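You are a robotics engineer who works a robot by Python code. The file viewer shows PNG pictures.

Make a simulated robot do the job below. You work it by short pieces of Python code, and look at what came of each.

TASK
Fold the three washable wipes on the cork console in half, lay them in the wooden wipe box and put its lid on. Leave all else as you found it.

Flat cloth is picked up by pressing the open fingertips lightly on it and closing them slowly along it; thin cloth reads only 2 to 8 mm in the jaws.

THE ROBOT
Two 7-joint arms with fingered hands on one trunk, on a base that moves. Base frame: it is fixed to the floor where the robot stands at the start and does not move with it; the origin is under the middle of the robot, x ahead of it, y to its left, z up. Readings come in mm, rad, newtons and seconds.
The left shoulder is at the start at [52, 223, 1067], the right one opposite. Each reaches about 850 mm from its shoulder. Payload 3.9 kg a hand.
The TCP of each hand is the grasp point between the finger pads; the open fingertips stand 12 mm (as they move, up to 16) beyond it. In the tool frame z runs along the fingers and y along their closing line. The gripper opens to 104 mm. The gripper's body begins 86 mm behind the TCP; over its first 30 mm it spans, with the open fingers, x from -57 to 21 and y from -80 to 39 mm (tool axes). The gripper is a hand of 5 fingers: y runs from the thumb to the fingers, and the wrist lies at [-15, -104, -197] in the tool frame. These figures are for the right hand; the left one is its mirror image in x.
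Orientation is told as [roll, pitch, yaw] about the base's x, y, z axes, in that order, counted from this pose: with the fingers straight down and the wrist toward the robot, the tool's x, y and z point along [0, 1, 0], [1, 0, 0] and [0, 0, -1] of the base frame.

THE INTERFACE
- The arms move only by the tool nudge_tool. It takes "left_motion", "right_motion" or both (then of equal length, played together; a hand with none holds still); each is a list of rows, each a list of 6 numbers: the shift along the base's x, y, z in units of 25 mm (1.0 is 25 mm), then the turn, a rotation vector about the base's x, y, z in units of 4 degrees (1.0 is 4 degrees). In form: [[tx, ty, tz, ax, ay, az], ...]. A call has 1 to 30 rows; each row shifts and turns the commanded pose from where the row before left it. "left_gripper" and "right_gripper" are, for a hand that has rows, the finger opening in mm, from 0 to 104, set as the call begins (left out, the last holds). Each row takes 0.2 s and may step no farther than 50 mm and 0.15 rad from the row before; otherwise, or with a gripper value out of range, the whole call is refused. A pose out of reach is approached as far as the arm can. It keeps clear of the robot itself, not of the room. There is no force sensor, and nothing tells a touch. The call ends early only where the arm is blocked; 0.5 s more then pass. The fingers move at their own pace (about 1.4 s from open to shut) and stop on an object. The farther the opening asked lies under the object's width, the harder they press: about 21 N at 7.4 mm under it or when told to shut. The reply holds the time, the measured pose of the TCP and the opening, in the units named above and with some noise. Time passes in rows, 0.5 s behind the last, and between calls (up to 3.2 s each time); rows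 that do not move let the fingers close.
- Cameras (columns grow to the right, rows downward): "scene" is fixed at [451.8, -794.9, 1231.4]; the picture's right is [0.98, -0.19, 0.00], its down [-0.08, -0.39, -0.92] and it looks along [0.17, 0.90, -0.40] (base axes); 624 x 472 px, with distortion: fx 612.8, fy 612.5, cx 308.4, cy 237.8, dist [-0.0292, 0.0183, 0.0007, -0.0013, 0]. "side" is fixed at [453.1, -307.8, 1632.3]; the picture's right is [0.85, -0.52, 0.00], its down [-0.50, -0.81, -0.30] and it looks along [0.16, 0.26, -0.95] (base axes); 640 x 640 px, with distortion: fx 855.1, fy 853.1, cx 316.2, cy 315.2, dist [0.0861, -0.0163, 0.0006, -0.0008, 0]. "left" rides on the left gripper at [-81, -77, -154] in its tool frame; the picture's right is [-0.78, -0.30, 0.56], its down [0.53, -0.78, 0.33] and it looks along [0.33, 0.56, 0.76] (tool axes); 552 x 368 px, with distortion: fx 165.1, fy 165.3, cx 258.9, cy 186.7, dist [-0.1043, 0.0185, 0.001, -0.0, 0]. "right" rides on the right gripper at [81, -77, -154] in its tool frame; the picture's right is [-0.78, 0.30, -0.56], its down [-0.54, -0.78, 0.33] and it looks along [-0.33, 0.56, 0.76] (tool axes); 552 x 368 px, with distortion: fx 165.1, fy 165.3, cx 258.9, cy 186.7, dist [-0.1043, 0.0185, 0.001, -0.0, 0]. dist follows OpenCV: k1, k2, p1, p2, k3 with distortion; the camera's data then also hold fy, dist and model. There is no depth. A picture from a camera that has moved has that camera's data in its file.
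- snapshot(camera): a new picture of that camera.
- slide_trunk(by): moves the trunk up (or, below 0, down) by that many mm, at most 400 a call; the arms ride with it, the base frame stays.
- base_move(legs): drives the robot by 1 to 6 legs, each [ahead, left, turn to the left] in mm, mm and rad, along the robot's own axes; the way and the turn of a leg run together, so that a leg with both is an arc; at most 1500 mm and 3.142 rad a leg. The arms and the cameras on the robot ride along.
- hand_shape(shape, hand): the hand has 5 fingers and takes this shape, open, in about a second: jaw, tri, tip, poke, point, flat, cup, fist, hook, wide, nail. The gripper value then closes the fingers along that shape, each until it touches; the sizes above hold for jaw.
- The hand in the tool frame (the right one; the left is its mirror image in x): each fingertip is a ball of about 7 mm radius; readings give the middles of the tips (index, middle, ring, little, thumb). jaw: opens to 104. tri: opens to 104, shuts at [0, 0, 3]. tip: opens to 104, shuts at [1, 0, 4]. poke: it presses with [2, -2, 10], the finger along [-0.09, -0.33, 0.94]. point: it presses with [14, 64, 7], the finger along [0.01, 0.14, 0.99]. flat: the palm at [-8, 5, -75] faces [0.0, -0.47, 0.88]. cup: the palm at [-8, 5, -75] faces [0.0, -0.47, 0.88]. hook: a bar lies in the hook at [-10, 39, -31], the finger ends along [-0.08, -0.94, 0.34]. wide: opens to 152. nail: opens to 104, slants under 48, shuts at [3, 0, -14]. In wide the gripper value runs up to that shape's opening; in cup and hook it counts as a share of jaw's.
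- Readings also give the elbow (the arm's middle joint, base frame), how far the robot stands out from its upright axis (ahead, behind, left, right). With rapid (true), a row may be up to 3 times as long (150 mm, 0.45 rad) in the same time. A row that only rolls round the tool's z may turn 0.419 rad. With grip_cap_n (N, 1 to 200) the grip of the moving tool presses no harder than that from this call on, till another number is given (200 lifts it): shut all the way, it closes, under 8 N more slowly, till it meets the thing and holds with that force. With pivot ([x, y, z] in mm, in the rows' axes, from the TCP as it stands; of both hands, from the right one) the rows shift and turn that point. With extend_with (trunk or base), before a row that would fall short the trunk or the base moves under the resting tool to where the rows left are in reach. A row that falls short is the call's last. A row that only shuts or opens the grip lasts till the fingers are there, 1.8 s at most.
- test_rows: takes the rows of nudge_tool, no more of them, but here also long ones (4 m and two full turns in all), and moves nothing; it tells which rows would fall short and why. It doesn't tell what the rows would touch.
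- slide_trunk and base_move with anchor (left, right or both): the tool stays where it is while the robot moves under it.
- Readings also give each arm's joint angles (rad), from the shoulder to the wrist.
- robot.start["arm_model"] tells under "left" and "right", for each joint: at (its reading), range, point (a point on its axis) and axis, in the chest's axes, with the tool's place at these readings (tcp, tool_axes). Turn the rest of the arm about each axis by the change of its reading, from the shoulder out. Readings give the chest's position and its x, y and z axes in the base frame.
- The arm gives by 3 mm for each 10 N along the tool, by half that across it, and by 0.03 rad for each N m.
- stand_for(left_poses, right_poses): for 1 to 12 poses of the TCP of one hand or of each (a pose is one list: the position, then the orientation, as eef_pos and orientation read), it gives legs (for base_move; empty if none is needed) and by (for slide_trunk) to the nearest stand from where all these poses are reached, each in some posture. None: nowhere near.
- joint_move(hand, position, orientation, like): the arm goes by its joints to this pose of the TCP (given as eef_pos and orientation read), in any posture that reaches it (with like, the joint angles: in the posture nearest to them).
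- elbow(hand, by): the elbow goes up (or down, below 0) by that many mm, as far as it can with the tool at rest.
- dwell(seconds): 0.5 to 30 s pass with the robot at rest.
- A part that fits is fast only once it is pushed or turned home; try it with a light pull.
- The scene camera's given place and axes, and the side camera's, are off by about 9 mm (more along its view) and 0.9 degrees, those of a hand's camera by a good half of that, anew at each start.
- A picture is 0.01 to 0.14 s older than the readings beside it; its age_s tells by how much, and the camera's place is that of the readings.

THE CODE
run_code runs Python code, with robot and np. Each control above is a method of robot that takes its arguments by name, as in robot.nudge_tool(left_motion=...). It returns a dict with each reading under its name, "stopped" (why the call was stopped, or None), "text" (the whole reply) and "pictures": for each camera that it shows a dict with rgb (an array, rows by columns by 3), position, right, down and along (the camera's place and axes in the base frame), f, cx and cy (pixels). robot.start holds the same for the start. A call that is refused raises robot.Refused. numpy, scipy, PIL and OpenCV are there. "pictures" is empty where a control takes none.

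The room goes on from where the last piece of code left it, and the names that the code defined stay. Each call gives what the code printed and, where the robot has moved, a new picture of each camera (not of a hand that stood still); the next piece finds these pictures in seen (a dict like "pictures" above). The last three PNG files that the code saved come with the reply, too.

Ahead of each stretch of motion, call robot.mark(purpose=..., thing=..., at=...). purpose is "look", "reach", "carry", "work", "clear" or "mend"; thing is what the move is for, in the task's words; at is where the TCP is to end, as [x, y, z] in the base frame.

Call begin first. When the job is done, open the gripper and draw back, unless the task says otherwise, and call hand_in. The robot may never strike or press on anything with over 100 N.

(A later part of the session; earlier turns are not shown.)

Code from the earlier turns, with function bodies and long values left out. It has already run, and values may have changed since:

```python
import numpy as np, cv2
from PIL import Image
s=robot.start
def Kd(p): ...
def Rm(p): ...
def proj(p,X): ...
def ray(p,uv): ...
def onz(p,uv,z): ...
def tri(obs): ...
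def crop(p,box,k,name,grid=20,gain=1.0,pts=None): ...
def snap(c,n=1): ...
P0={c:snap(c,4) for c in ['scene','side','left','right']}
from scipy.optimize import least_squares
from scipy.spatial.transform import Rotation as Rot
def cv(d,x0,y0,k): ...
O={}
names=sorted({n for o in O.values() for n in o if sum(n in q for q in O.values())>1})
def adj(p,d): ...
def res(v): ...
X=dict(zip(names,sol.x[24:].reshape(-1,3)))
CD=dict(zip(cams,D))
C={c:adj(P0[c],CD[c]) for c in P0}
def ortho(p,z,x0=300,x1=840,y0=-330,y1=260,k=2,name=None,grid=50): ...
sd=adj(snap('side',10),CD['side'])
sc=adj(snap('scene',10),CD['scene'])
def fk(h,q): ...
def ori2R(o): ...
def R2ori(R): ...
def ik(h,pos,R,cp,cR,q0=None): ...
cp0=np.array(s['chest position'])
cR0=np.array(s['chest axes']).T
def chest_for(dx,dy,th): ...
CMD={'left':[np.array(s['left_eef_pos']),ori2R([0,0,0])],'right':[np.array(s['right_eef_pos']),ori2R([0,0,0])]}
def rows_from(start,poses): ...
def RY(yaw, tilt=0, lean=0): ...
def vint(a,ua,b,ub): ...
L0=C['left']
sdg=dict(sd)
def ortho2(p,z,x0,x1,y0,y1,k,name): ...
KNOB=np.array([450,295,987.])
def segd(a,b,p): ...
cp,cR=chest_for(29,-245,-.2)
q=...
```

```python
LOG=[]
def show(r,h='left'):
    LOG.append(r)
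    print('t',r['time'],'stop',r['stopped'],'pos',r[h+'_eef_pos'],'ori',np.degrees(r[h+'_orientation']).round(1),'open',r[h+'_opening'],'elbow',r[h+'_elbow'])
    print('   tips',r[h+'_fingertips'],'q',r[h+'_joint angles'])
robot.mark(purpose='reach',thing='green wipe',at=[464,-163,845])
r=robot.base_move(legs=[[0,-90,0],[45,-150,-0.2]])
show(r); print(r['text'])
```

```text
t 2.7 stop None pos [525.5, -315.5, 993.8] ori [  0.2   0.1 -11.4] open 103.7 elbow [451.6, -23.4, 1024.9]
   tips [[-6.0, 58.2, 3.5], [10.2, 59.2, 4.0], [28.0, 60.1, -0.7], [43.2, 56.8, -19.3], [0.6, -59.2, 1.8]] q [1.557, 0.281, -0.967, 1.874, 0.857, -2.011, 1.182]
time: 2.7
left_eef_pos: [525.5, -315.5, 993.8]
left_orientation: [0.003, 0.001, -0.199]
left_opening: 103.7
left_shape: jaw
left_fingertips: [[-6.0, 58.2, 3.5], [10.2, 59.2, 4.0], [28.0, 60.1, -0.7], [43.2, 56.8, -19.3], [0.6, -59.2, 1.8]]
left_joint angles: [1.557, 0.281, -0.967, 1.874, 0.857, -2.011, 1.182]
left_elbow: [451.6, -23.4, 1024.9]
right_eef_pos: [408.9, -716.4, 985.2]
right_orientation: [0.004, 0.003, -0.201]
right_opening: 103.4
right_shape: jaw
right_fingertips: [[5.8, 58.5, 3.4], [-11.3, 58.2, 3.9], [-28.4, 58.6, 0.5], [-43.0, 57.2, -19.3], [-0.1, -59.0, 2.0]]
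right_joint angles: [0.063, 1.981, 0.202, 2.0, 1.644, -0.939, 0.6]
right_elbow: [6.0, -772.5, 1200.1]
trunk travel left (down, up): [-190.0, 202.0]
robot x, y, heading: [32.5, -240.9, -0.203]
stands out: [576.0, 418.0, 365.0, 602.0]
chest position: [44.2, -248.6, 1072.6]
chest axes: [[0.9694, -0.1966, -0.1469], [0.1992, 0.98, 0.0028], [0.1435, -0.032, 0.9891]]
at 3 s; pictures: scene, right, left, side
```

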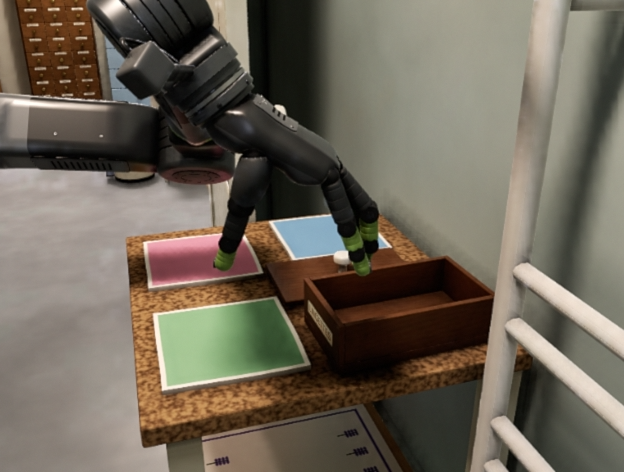

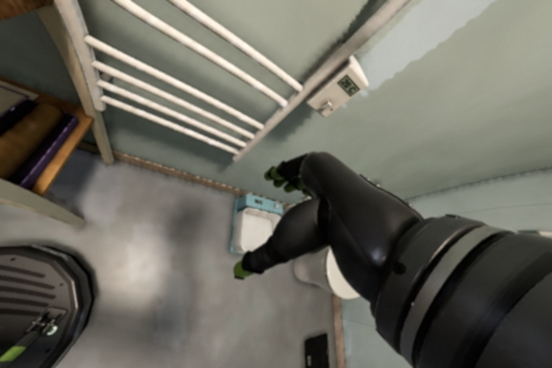

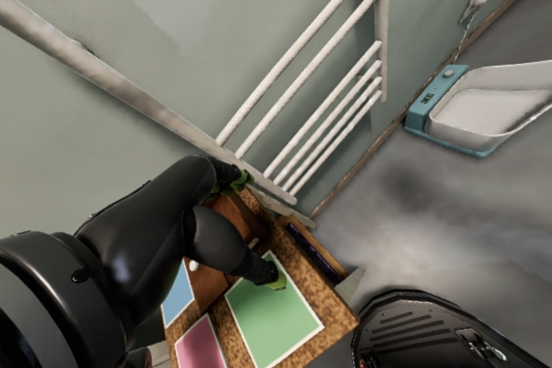

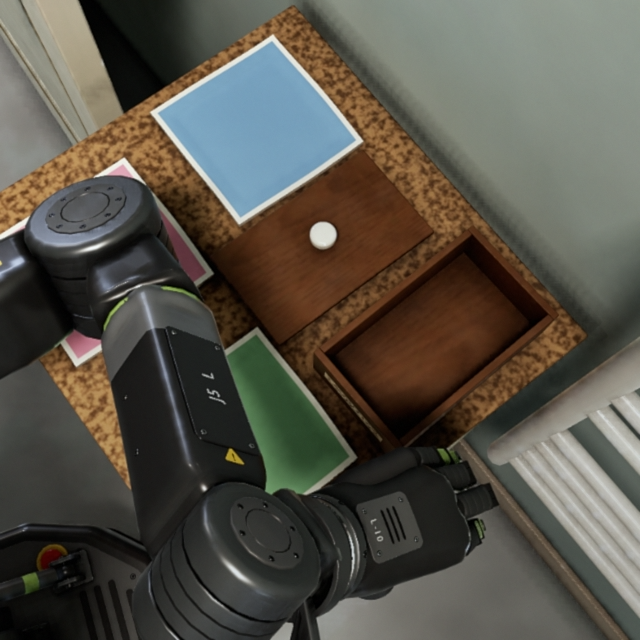

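```python
from scipy.spatial.transform import Slerp
from scipy.interpolate import CubicSpline, PchipInterpolator
CAL=[]   # (reading, pictures) for calibration
def keep(r,cs=('scene','side','left'),n=3):
    CAL.append((r,{c:snap(c,n) for c in cs})); return CAL[-1][1]
keep(r)
CMD['left']=[np.array(r['left_eef_pos']),ori2R(r['left_orientation'])]
def plan(way,h='left',v=35,w=6.5,n=None,ease=True):
    """smooth path through way=[(pos,R),...]; v mm per row, w deg per row at most"""
    P=[CMD[h][0]]+[np.array(p,float) for p,_ in way]; Rs=[CMD[h][1]]+[R for _,R in way]
    d=[max(np.linalg.norm(P[i+1]-P[i])/v,np.degrees(Rot.from_matrix(Rs[i+1]@Rs[i].T).magnitude())/w,1e-3) for i in range(len(way))]
    u=np.r_[0,np.cumsum(d)]
    fp=PchipInterpolator(u,np.array(P)) if len(P)>2 else (lambda x:P[0]+(P[1]-P[0])*np.atleast_1d(x)[:,None]/u[-1])
    fr=Slerp(u,Rot.from_matrix(np.array(Rs)))
    if n is None: n=int(np.ceil(u[-1]*(1.3 if ease else 1)))
    n=max(n,1); t=np.arange(1,n+1)/n
    if ease: t=0.5*t+0.5*(3*t**2-2*t**3)
    uu=np.clip(t*u[-1],0,u[-1])
    return list(zip(fp(uu),fr(uu).as_matrix()))
def go(way,g=None,h='left',cap=None,hold=0,test=False,**kw):
    poses=plan(way,h,**kw) if way else []
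    last=poses[-1] if poses else tuple(CMD[h])
    poses=poses+[last]*hold
    rows=rows_from(CMD[h],poses)
    if test: 
        t=robot.test_rows(**{h+'_motion':rows}); print(len(rows),t['text']); return t
    a={h+'_motion':rows}
    if g is not None: a[h+'_gripper']=g
    if cap is not None: a['grip_cap_n']=cap
    r=robot.nudge_tool(**a); CMD[h]=[np.array(last[0]),last[1]]
    show(r,h); print('   err',(np.array(r[h+'_eef_pos'])-CMD[h][0]).round(1),np.degrees(Rot.from_matrix(ori2R(r[h+'_orientation'])@CMD[h][1].T).as_rotvec()).round(2))
    return r
G=np.array([464.5,-162.6]); 
t=go([([*G,885],RY(-84.3))],test=True)
if 'every row is in reach' in t['text']:
    r=go([([*G,885],RY(-84.3))],g=60); keep(r)
```

```text
15 every row is in reach
left fingertips at the last pose, as now bent (base frame): [[464.0, -219.0, 883.0], [481.0, -218.0, 882.0], [498.0, -218.0, 886.0], [512.0, -213.0, 905.0], [458.0, -102.0, 884.0]]
t 6.6 stop None pos [463.7, -161.6, 886.4] ori [ -0.1  -0.1 -84.4] open 60.1 elbow [338.8, 197.6, 974.2]
   tips [[-5.7, 36.9, 3.7], [11.1, 37.0, 3.4], [27.4, 37.6, 0.8], [42.6, 38.9, -12.1], [0.0, -38.5, 2.8]] q [1.126, 1.004, -0.789, 2.117, 1.625, -1.332, -0.293]
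   err [-0.8  1.   1.4] [-0.06  0.05 -0.1 ]
at 7 s; pictures: scene, left, side
```

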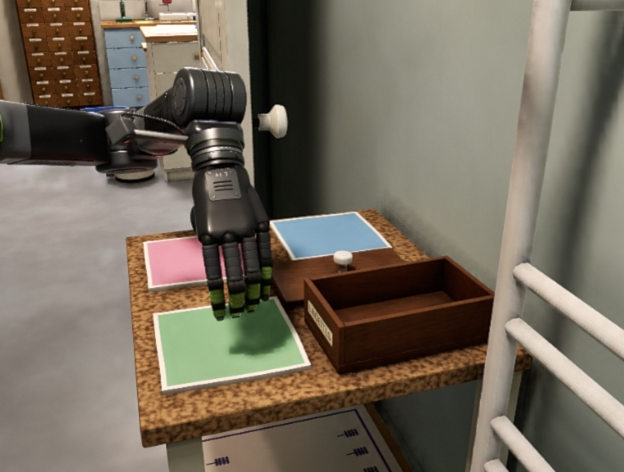

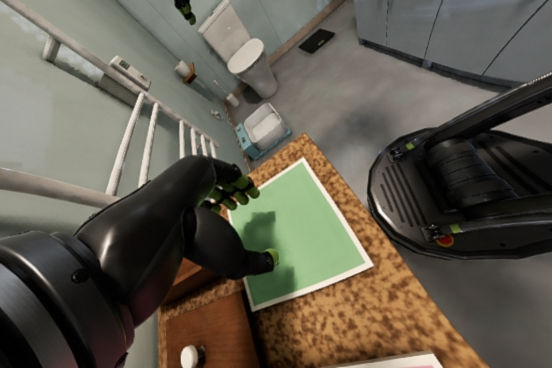

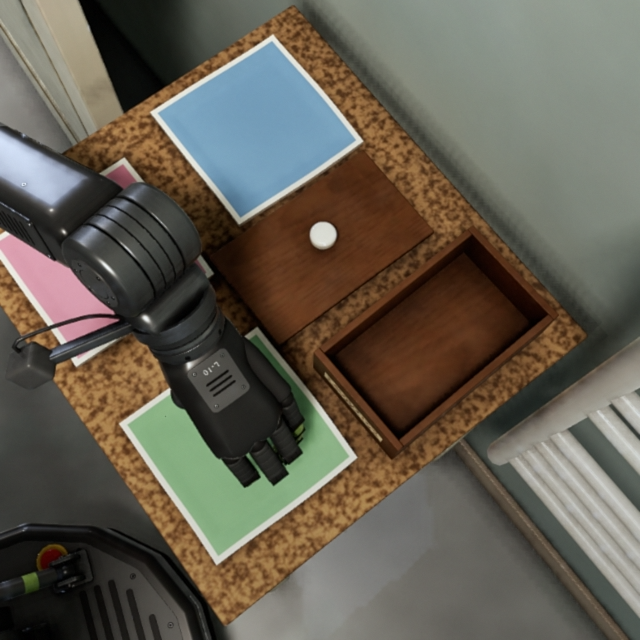

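```python
def tips(r,h='left'):
    return np.array(r[h+'_eef_pos'])+np.array(r[h+'_fingertips'])@ori2R(r[h+'_orientation']).T
def adjH(p,r,d):
    # hand camera: correction d given in the tool frame
    R=ori2R(r['left_orientation']); return adj(p,np.r_[R@d[:3],R@d[3:]])
Rs0=ori2R(s['left_orientation']); HD=np.r_[Rs0.T@CD['left'][:3],Rs0.T@CD['left'][3:]]
GC=np.array([X[n] for n in ['g_ll','g_hl','g_hh','g_lh','knob','t_ll','p_hl','p_ll']])
r1,p1=CAL[0]; r2,p2=CAL[1]
a=adjH(p2['left'],r2,HD); crop(a,(170,120,450,368),5,'a.png',gain=1.2,pts=proj(a,np.r_[GC,tips(r2)]))
a=adjH(p1['left'],r1,HD); crop(a,(150,160,380,368),5,'b.png',gain=1.2,pts=proj(a,np.r_[GC,tips(r1)]))
a=adj(p1['scene'],CD['scene']); i1=crop(a,(190,200,400,300),6,'c.png',gain=1.3,pts=proj(a,tips(r1)))
a=adj(p2['scene'],CD['scene']); i2=crop(a,(140,250,350,350),6,'c.png',gain=1.3,pts=proj(a,tips(r2)))
Image.fromarray(np.vstack([i1,i2])).save('c.png')
```

```text
at 7 s; pictures: a.png, b.png, c.png
```

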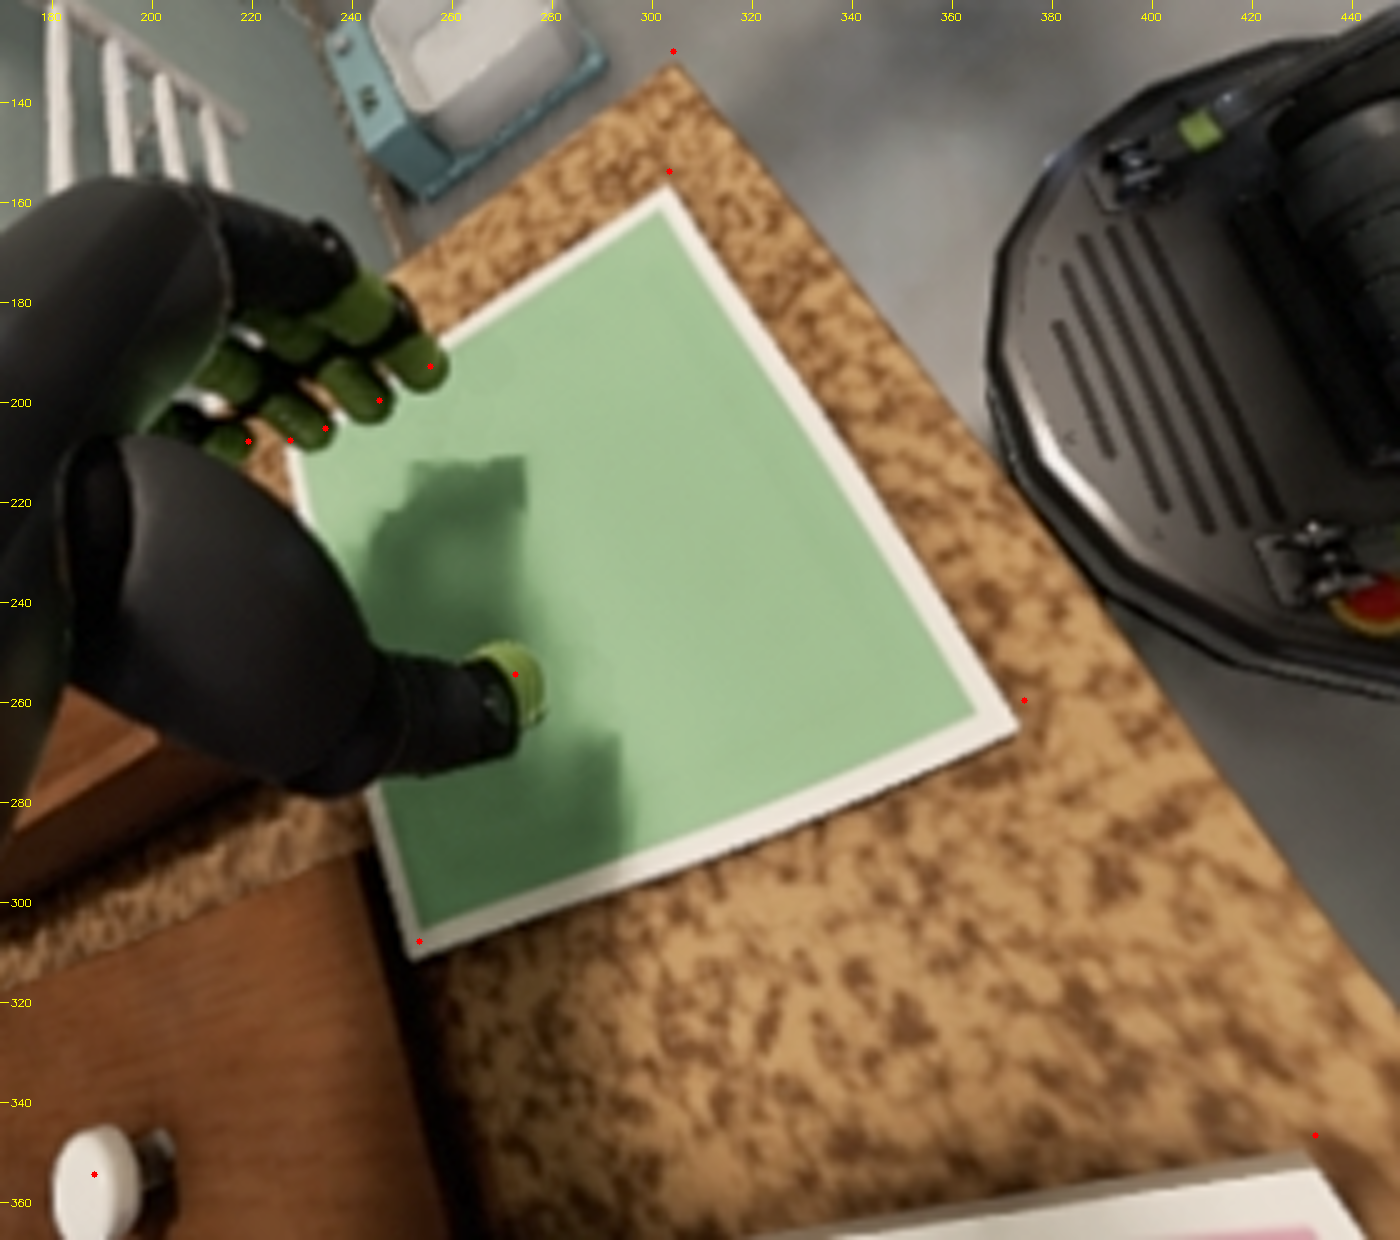

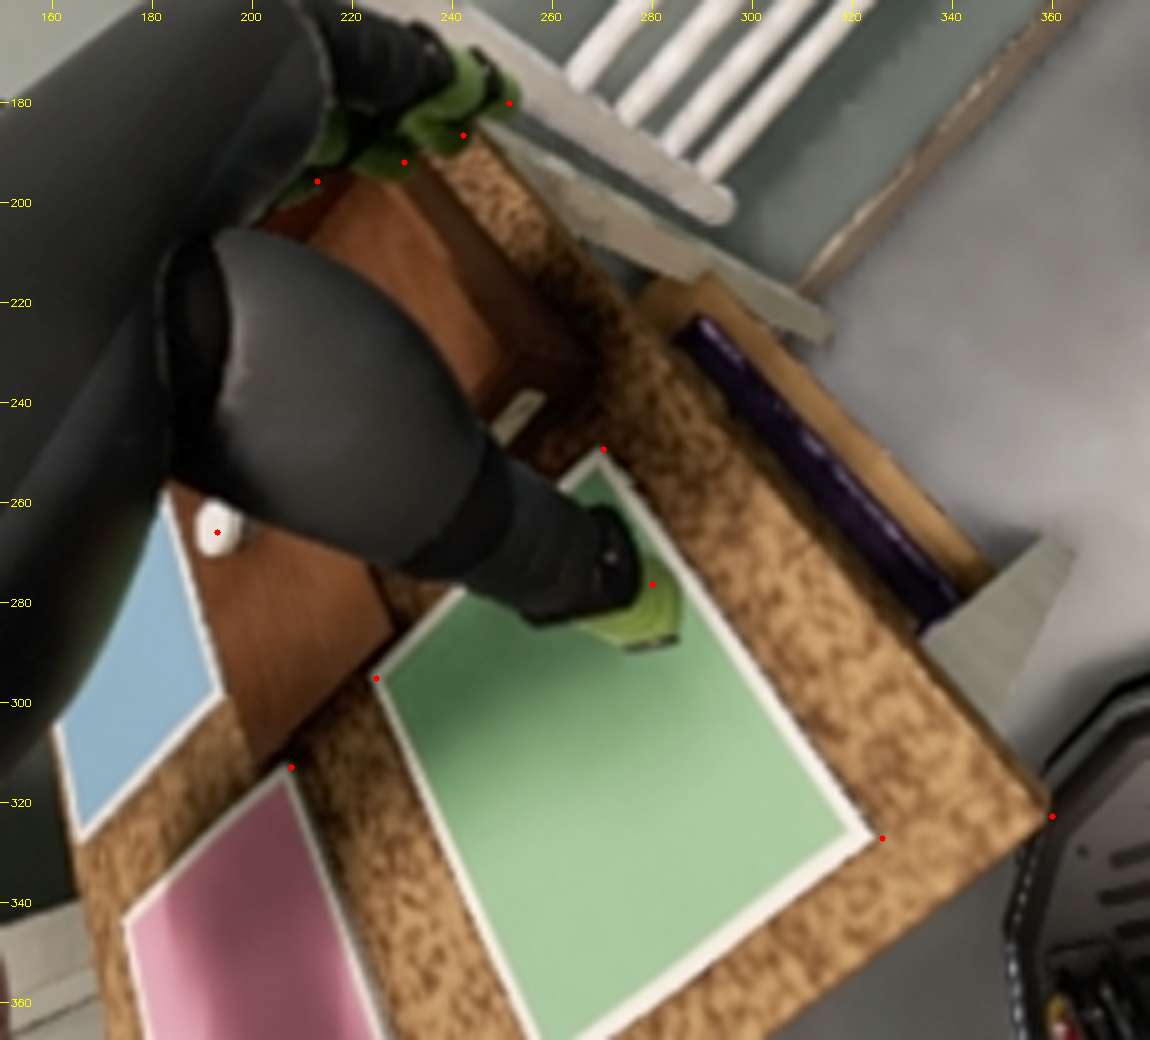

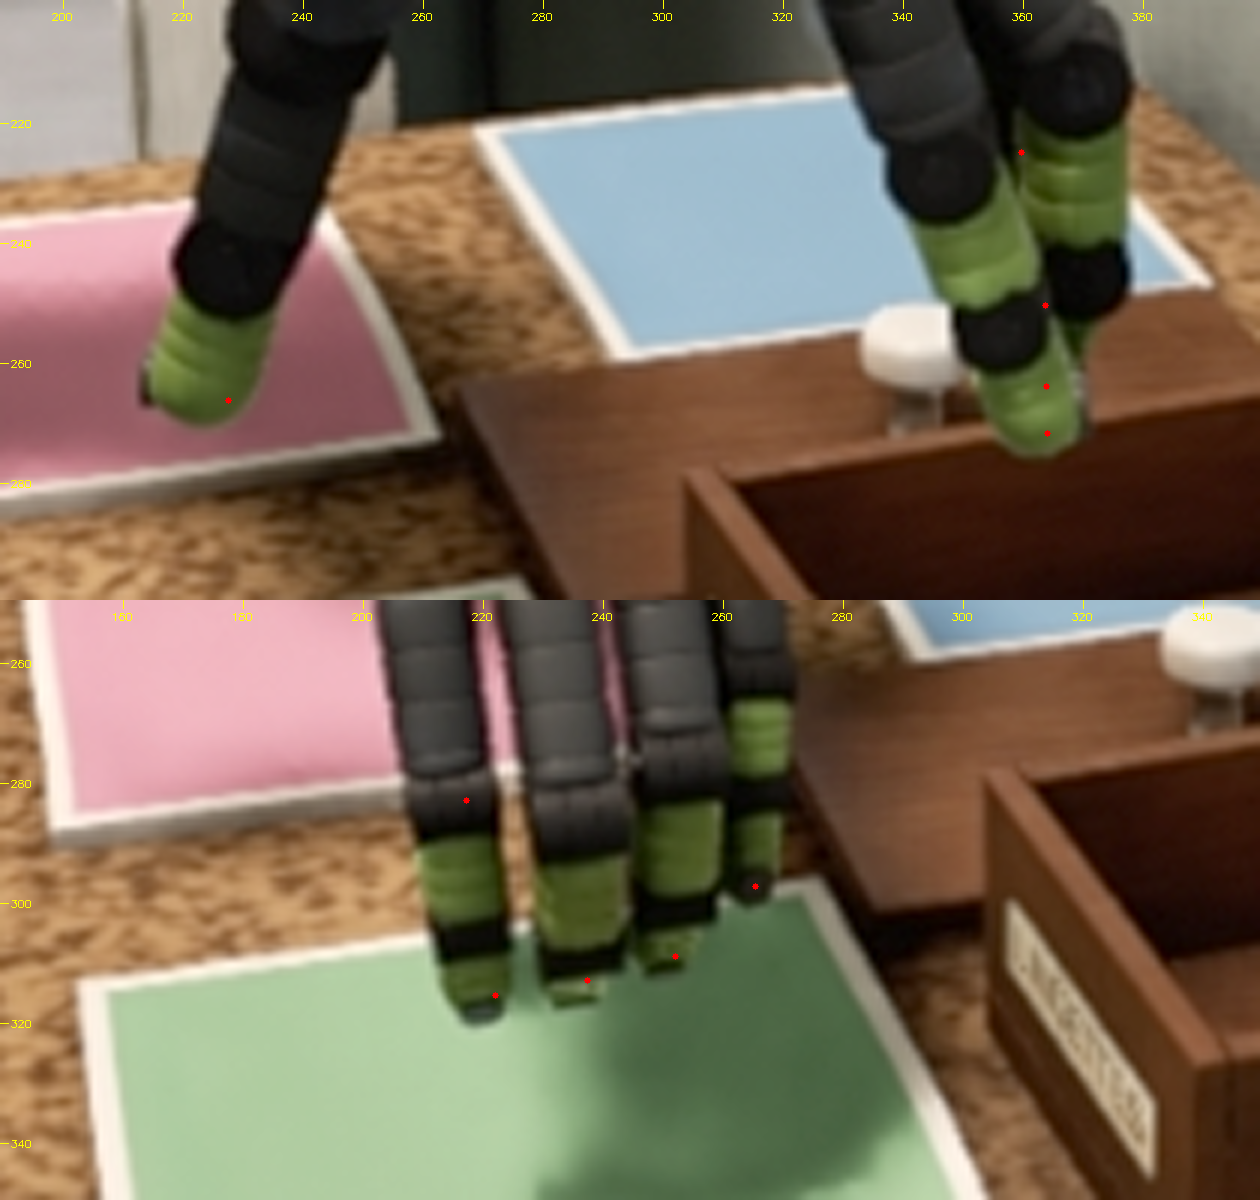

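```python
O['scene'].update(cv(dict(b_lh=(473,125),b_ll=(615,357),p_hl=(438,433),x_lh=(683,470)),190,200,6))
O['scene'].update(cv(dict(g_lh=(78,382),p_ll=(52,228)),140,250,6))
O['side'].update(dict(b_lh=np.array([150.2,111.6]),p_hh=np.array([124.0,157.0])))
views=[('scene',P0['scene'],None,O['scene']),('side',P0['side'],None,O['side']),('right',P0['right'],None,O['right']),('left',P0['left'],s,O['left']),
 ('left',p1['left'],r1,cv(dict(g_hl=(598,447),g_ll=(877,836),g_hh=(368,680),p_hl=(284,768),p_hh=(123,922),knob=(213,528),b_ll=(224,698),b_lh=(79,843),t_ll=(1043,812),l_ll=(396,632)),150,160,5)),
 ('left',p2['left'],r2,cv(dict(g_ll=(666,184),g_lh=(1021,727),g_hh=(410,963),knob=(88,1188),t_ll=(672,62),p_ll=(1310,1163),l_ll=(358,853)),170,120,5))]
known=[]
def addk(cam,p,r,Xs,uv,x0,y0,k,sig):
    for Xk,(u,v) in zip(Xs,uv): known.append((cam,p,r,Xk,np.array([x0+u/k-.5,y0+v/k-.5]),sig))
addk('left',p2['left'],r2,tips(r2)[[0,1,2,4]],[(421,363),(365,397),(310,425),(505,680)],170,120,5,1.5)
addk('scene',p1['scene'],None,tips(r1)[[4,0]],[(203,378),(1030,408)],190,200,6,2.5)
addk('scene',p2['scene'],None,tips(r2)[[0,1,2]],[(478,385),(577,372),(663,342)],140,250,6,2.0)
def BA():
    global X,CD,HD,names
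    names=sorted({n for v in views for n in v[3] if sum(n in q[3] for q in views)>1})
    X0=np.array([tri([(v[1],v[3][n]) for v in views if n in v[3]])[0] if n not in X else X[n] for n in names])
    ci={'scene':0,'side':1,'right':2,'left':3}; nv=len(views)
    def cam(c,p,r,D): return adjH(p,r,D[3]) if c=='left' else adj(p,D[ci[c]])
    def res(v):
        D=v[:24].reshape(4,6); E=v[24:24+6*nv].reshape(nv,6); Xp=v[24+6*nv:].reshape(-1,3); r=[]
        for c,i in ci.items():
            sg=1 if i<2 else .55; r+=list(D[i,:3]/(5.5*sg))+list(D[i,3:]/(np.radians(.55)*sg))
        for k,(c,p,rd,o) in enumerate(views):
            q=adj(cam(c,p,rd,D),E[k]); sg=1 if c=='left' else .01
            r+=list(E[k,:3]/(.5*sg))+list(E[k,3:]/(.0015*sg))
            ns=[n for n in names if n in o]
            r+=list(((proj(q,Xp[[names.index(n) for n in ns]])-np.array([o[n] for n in ns]))/.5).ravel())
        for c,p,rd,Xk,uv,sg in known: r+=list((proj(cam(c,p,rd,D),Xk)[0]-uv)/sg)
        I=lambda n:Xp[names.index(n)]
        for grp in (['t_ll','t_lh','t_hh','t_hl','xb_ll'],['x_ll','x_lh','x_hh','x_hl'],[n for n in names if n[:2] in ('g_','b_','p_')],['l_ll','l_lh','l_hl']):
            z=np.array([I(n)[2] for n in grp]); r+=list((z-z.mean())/.5)
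        for n,z in ZK: r.append((I(n)[2]-z)/.5)
        return np.array(r)
    sol=least_squares(res,np.r_[np.zeros(24+6*nv),X0.ravel()],loss='soft_l1',x_scale='jac')
    D=sol.x[:24].reshape(4,6); X=dict(zip(names,sol.x[24+6*nv:].reshape(-1,3)))
    CD={c:D[i] for c,i in ci.items()}; HD=D[3]
    for c in CD: print(c,CD[c][:3].round(1),np.degrees(CD[c][3:]).round(2))
    print('rms',np.sqrt(np.mean(sol.fun**2)),'sd',np.sqrt(np.diag(np.linalg.inv(sol.jac.T@sol.jac)))[24+6*nv:].reshape(-1,3).mean(0))
    for k in 'gpbx':
        c=[X[k+'_'+a] for a in ['ll','hl','hh','lh']]; ex=(c[1]-c[0]+c[2]-c[3])/2; ey=(c[3]-c[0]+c[2]-c[1])/2
        print(k,np.mean(c,0).round(1),np.linalg.norm(ex).round(1),np.linalg.norm(ey).round(1),np.degrees(np.arctan2(ex[1],ex[0])).round(1),np.degrees(np.arctan2(-ey[0],ey[1])).round(1))
    print('knob',X['knob'].round(1),'lid',X['l_ll'].round(1),'table',X['t_ll'].round(1))
ZK=[]
BA()
```

```text
scene [ 3.6 12.4 -8.4] [0.09 0.38 0.41]
side [1.9 4.5 0.9] [-0.66 -0.5   0.34]
right [-2.7 -2.8 -1.6] [-0.16  0.01  0.41]
left [0.8 5.7 7.4] [-0.13 -0.03  0.51]
rms 0.7064956586501782 sd [1.1572792  1.28976612 1.35971678]
g [ 467.6 -161.5  828.1] 159.5 159.9 5.8 6.0
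p [441.6  67.9 828.3] 158.8 159.2 5.7 6.0
b [648.3 116.5 828.2] 159.3 160.0 5.6 5.8
x [ 670.2 -179.9  882.8] 192.7 115.5 8.4 8.8
knob [636.8 -35.2 861.1] lid [ 547.  -102.2  834. ] table [ 378.  -296.5  820.5]
at 7 s; pictures: none, as the robot has not moved
```

```python
G=np.array([467.6,-161.5]); RG=RY(-84.1)
off=np.array([0.8,-1.0])
r=go([([*(G+off),841],RG)],v=14)
r=go([([*(G+off),838],RG)],v=2)
keep(r)
a=adjH(CAL[-1][1]['left'],r,HD); crop(a,(190,120,450,368),4,'a.png',gain=1.2)
crop(CAL[-1][1]['scene'],(140,270,330,410),6,'b.png',gain=1.2);
```

```text
t 8.0 stop None pos [466.2, -160.3, 841.4] ori [ -0.1  -0.1 -84.4] open 60.1 elbow [326.9, 202.7, 959.6]
   tips [[-5.7, 36.9, 3.7], [11.1, 37.0, 3.4], [27.4, 37.6, 0.8], [42.6, 38.9, -12.1], [0.0, -38.5, 2.8]] q [1.025, 1.012, -0.822, 2.101, 1.555, -1.248, -0.356]
   err [-2.2  2.2  0.4] [-0.06  0.05 -0.3 ]
t 8.8 stop None pos [467.6, -161.4, 839.1] ori [ -0.1   0.  -84.4] open 60.1 elbow [328.1, 199.0, 955.6]
   tips [[-5.7, 36.9, 3.7], [11.1, 37.0, 3.4], [27.4, 37.6, 0.8], [42.6, 38.9, -12.1], [0.0, -38.5, 2.8]] q [1.019, 1.012, -0.824, 2.1, 1.55, -1.243, -0.36]
   err [-0.8  1.1  1.1] [-0.01  0.11 -0.3 ]
at 9 s; pictures: scene, left, side, a.png, b.png
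```

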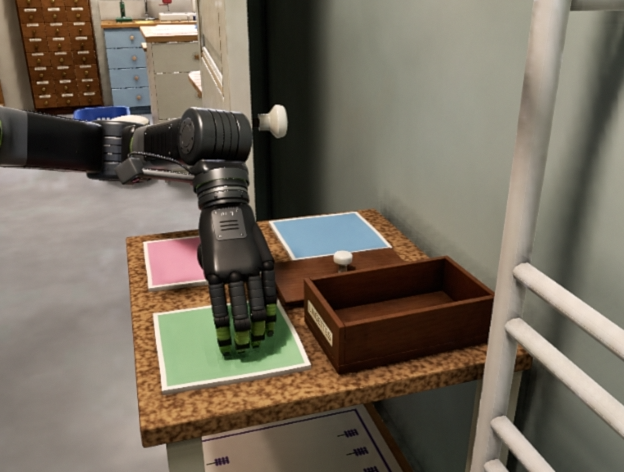

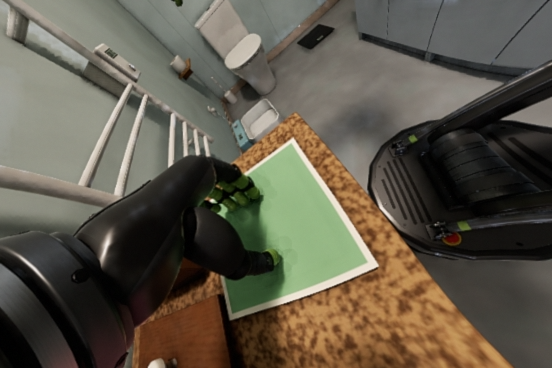

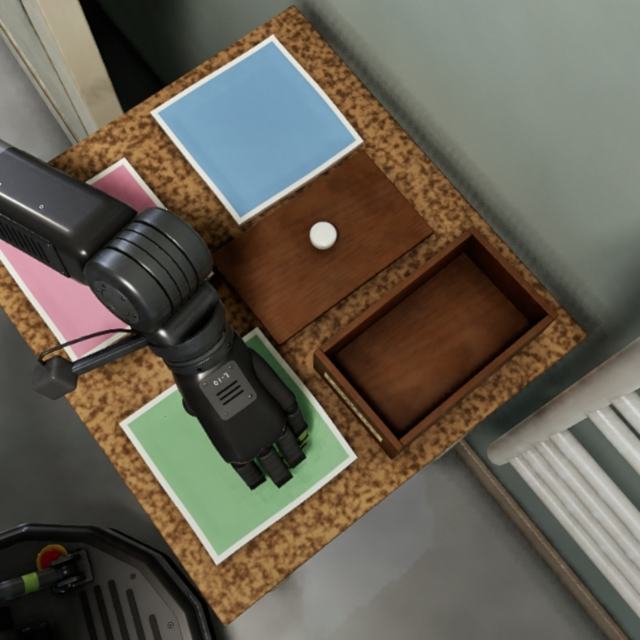

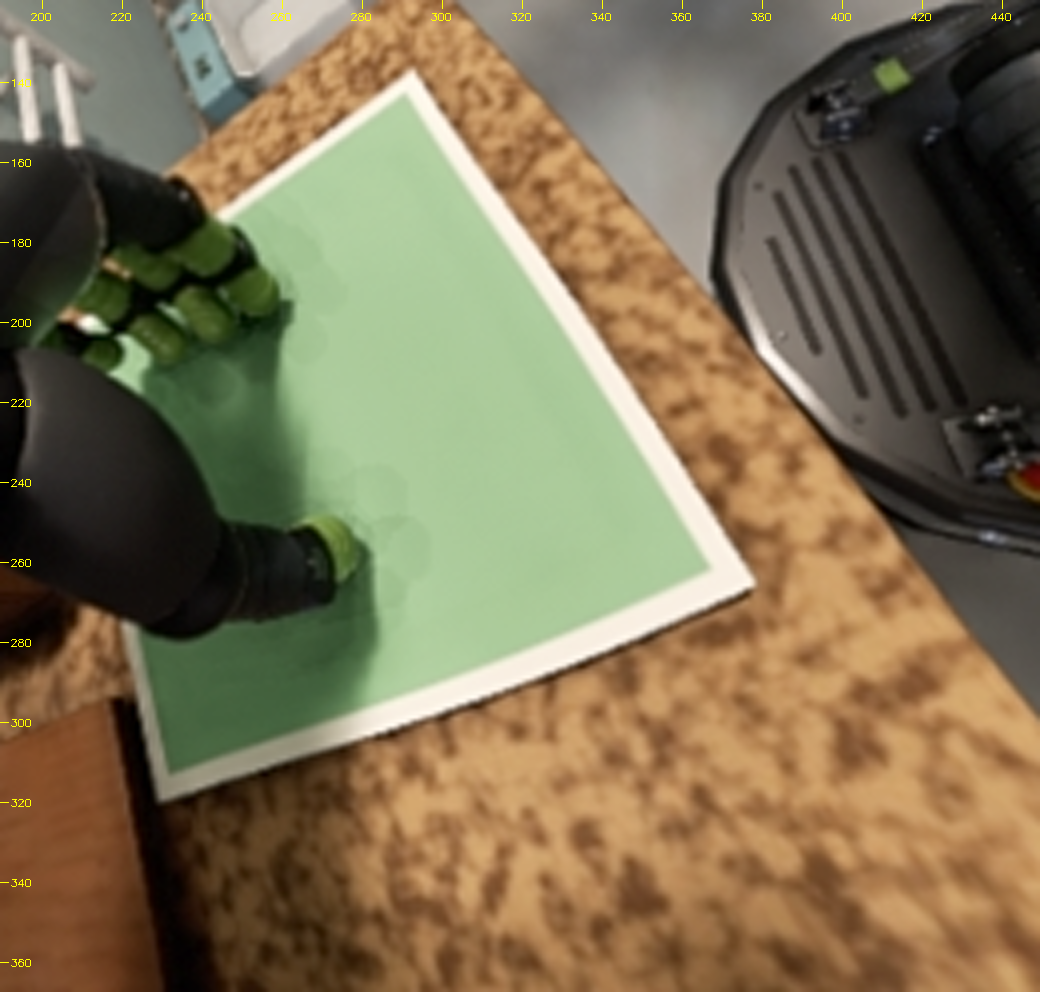

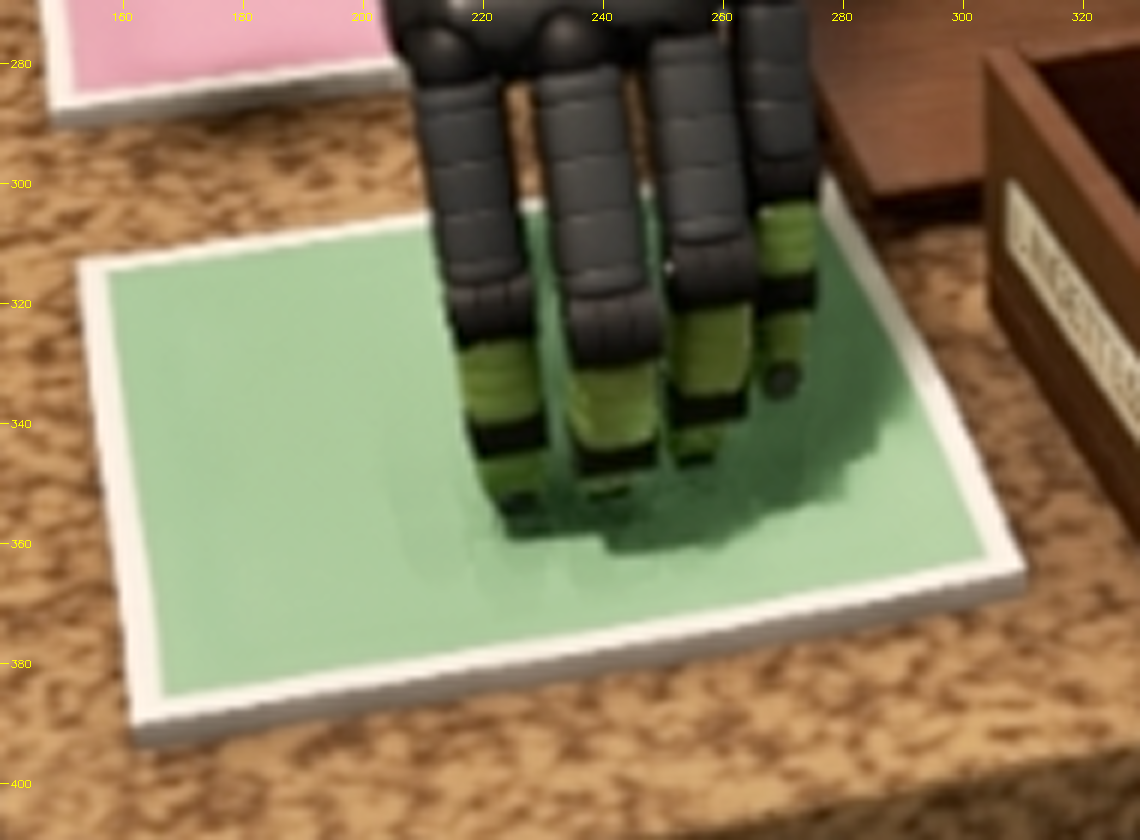

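```python
t0=np.array(r['left_fingertips'])
for z in (835.5,833.5,831.5):
    r=go([([*(G+off),z],RG)],n=1)
    dz=r['left_eef_pos'][2]-z; df=np.abs(np.array(r['left_fingertips'])-t0).max()
    if dz>2.3 or df>0.35: break
```

```text
t 9.5 stop None pos [467.6, -160.7, 837.2] ori [ -0.1   0.1 -84.5] open 60.1 elbow [328.1, 199.0, 955.6]
   tips [[-5.7, 36.9, 3.7], [11.1, 37.0, 3.4], [27.4, 37.6, 0.8], [42.6, 38.9, -12.1], [0.0, -38.5, 2.8]] q [1.014, 1.012, -0.826, 2.098, 1.546, -1.239, -0.363]
   err [-0.8  1.8  1.7] [ 0.1   0.13 -0.41]
t 10.0 stop None pos [468.5, -160.9, 834.3] ori [ -0.1   0.1 -84.3] open 60.1 elbow [324.5, 199.3, 956.6]
   tips [[-5.7, 36.9, 3.7], [11.1, 37.0, 3.4], [27.4, 37.6, 0.8], [42.6, 38.9, -12.1], [0.0, -38.5, 2.8]] q [1.011, 1.012, -0.827, 2.098, 1.543, -1.236, -0.363]
   err [0.1 1.6 0.8] [ 0.05  0.06 -0.24]
t 10.7 stop None pos [467.4, -160.8, 835.2] ori [ -0.1  -0.1 -84.3] open 60.1 elbow [324.5, 199.3, 956.6]
   tips [[-6.1, 36.4, 4.2], [11.1, 37.0, 3.4], [27.4, 37.6, 0.8], [42.6, 38.9, -12.1], [0.0, -38.5, 2.8]] q [1.007, 1.012, -0.827, 2.098, 1.539, -1.23, -0.365]
   err [-1.   1.7  3.7] [-0.06  0.05 -0.24]
at 11 s; pictures: scene, left, side
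```

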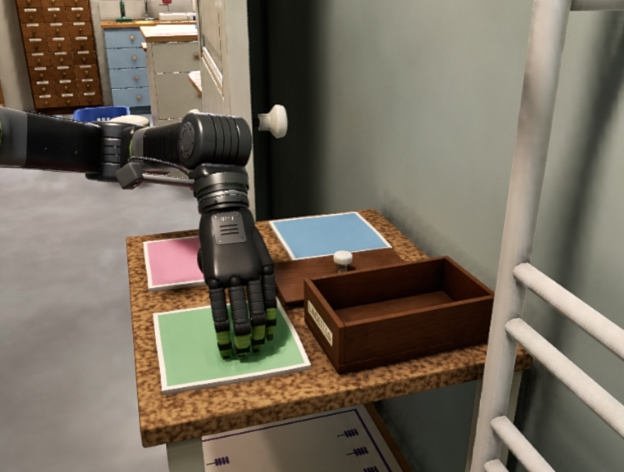

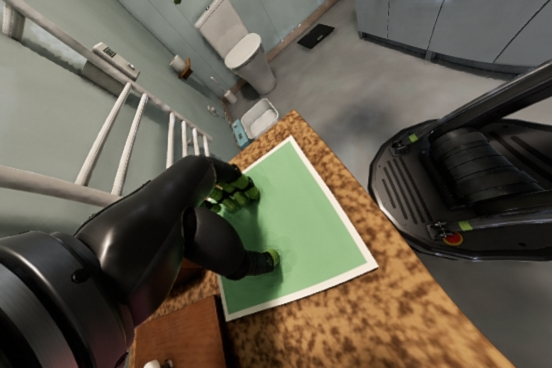

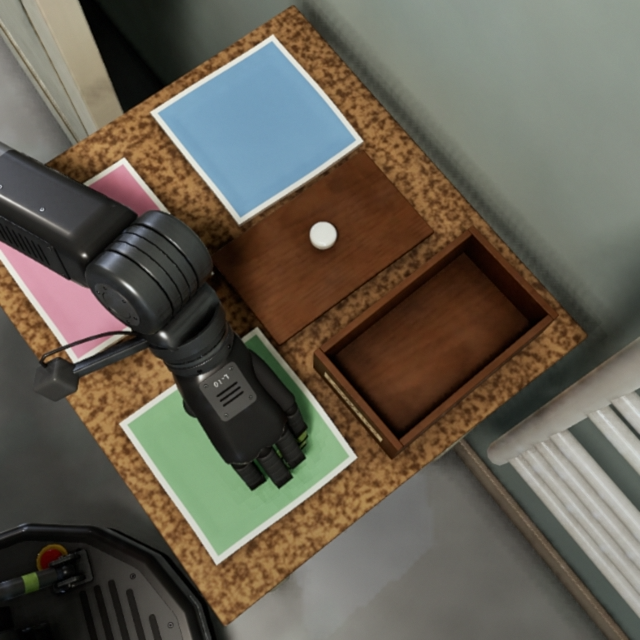

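```python
def views3(lb=(190,120,450,368),sb=(130,250,340,410),db=(90,300,400,600),n=2):
    p={c:snap(c,n) for c in ('left','scene','side')}
    crop(p['left'],lb,4,'a.png',gain=1.2); crop(p['scene'],sb,5,'b.png',gain=1.2); crop(p['side'],db,3,'c.png',gain=1.2)
    return p
robot.mark(purpose='work',thing='fold the green wipe',at=[468,-161,835])
r=go([],g=34,cap=7,hold=1)
p=views3()
```

```text
t 11.5 stop None pos [466.9, -161.0, 835.1] ori [  0.   -0.1 -84.5] open 41.5 elbow [326.2, 200.8, 956.4]
   tips [[-6.0, 27.3, 4.1], [10.5, 28.4, 2.8], [26.6, 24.3, 0.2], [43.3, 26.6, -12.1], [-0.3, -26.4, 3.2]] q [1.007, 1.012, -0.827, 2.1, 1.541, -1.232, -0.365]
   err [-1.5  1.5  3.6] [-0.11 -0.01 -0.41]
at 12 s; pictures: scene, left, side, a.png, b.png, c.png
```

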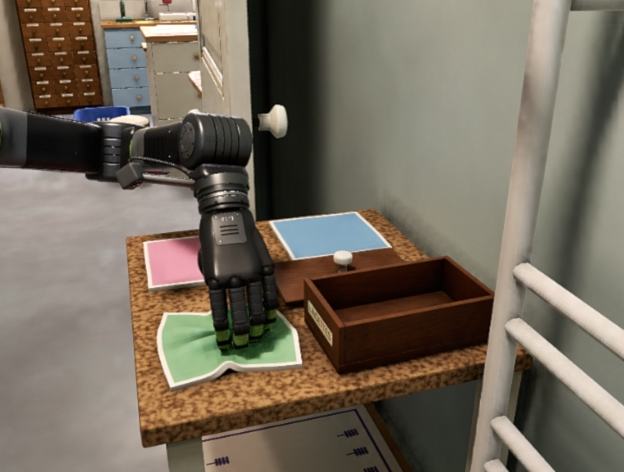

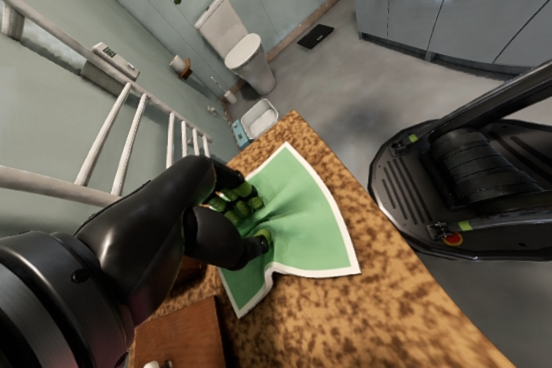

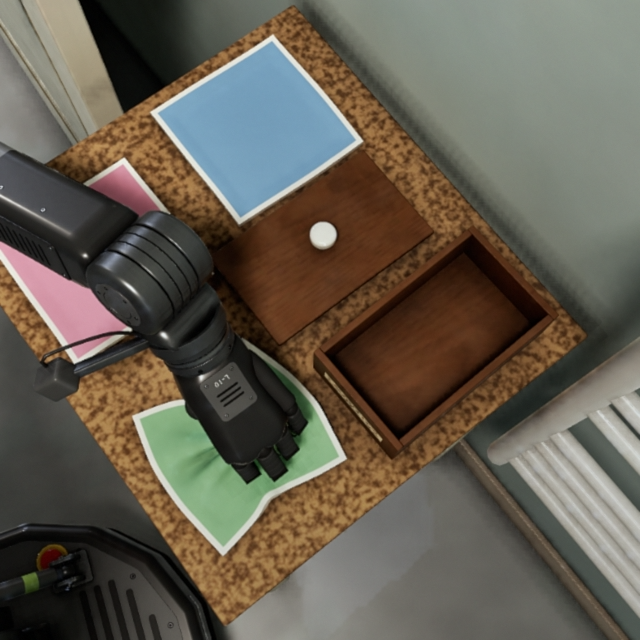

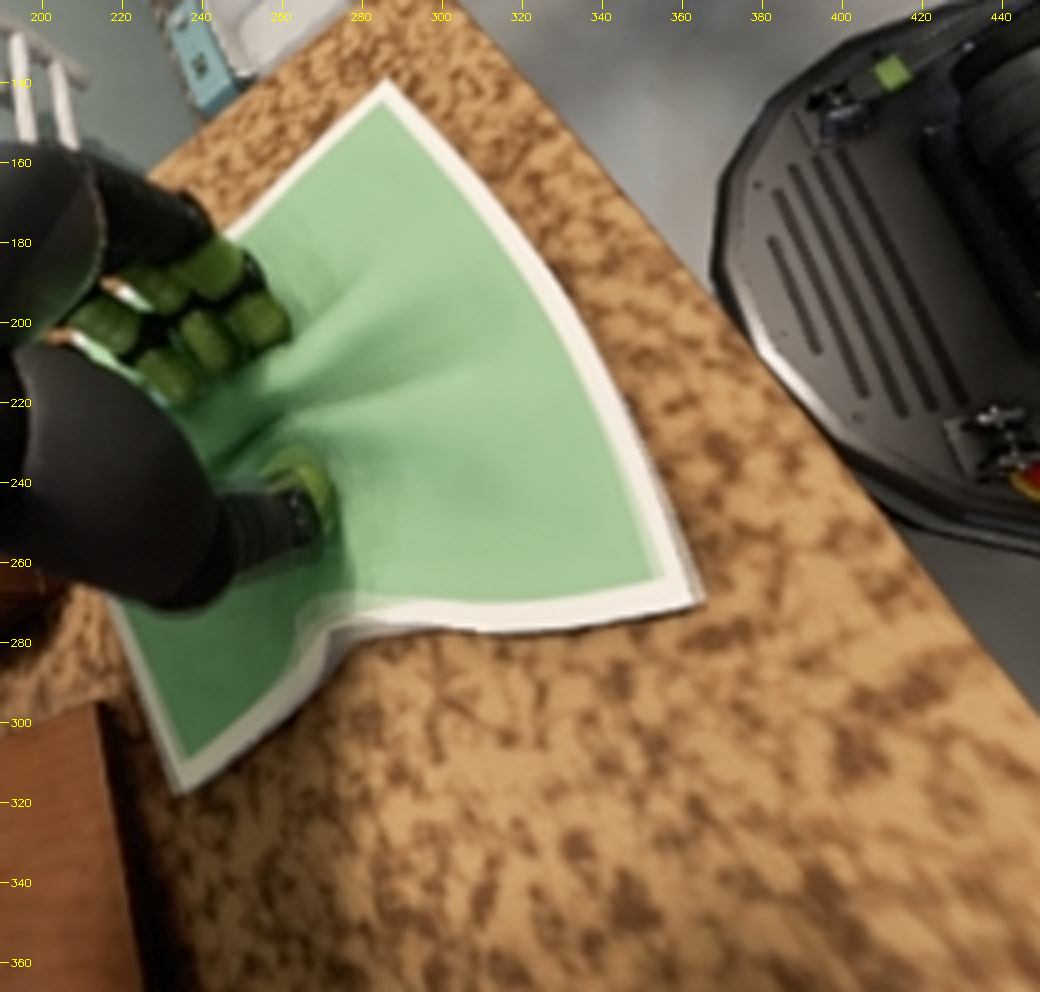

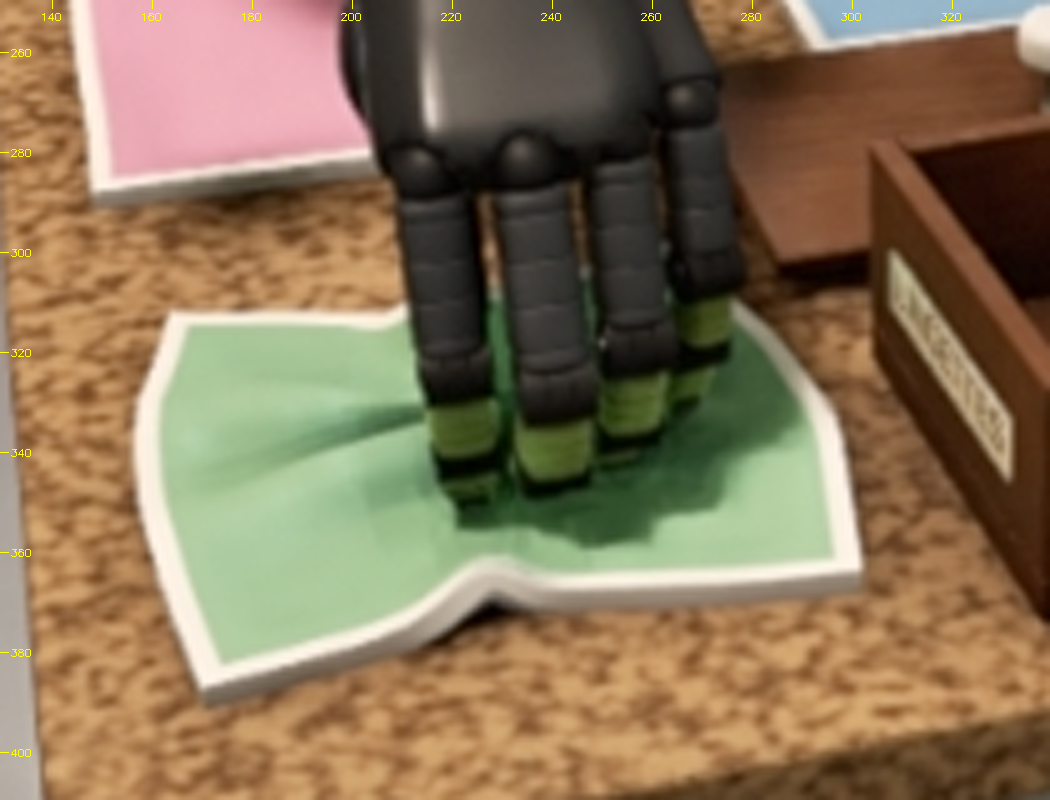

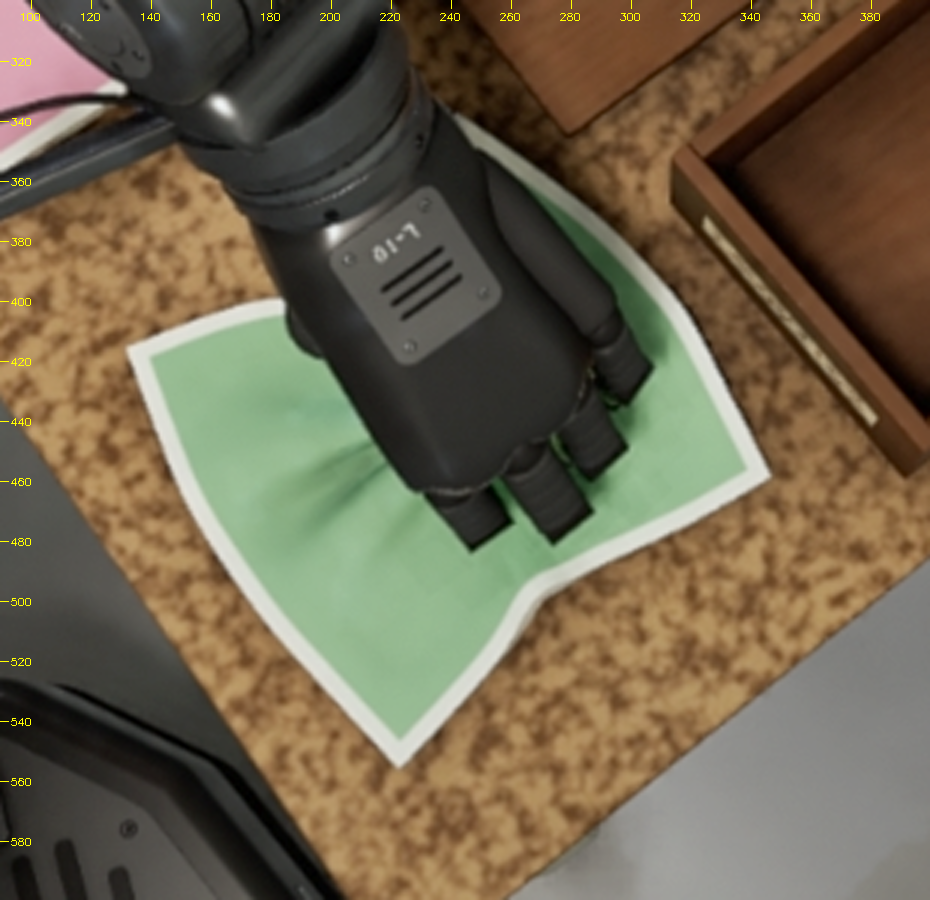

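```python
PG1={c:snap(c,4) for c in ('left','scene','side')}
robot.mark(purpose='mend',thing='green wipe, smooth it flat again',at=[468,-161,835])
r=go([],g=66,hold=2)
p=views3()
```

```text
t 13.8 stop None pos [467.5, -161.1, 835.4] ori [ -0.1  -0.1 -84.3] open 60.6 elbow [323.5, 199.0, 956.8]
   tips [[-6.2, 37.6, 4.2], [11.3, 40.6, 4.4], [27.1, 36.2, -0.4], [41.9, 37.8, -12.2], [-0.4, -34.2, 3.1]] q [1.007, 1.012, -0.827, 2.098, 1.541, -1.23, -0.367]
   err [-0.9  1.4  3.9] [-0.13  0.1  -0.24]
at 14 s; pictures: scene, left, side, a.png, b.png, c.png
```

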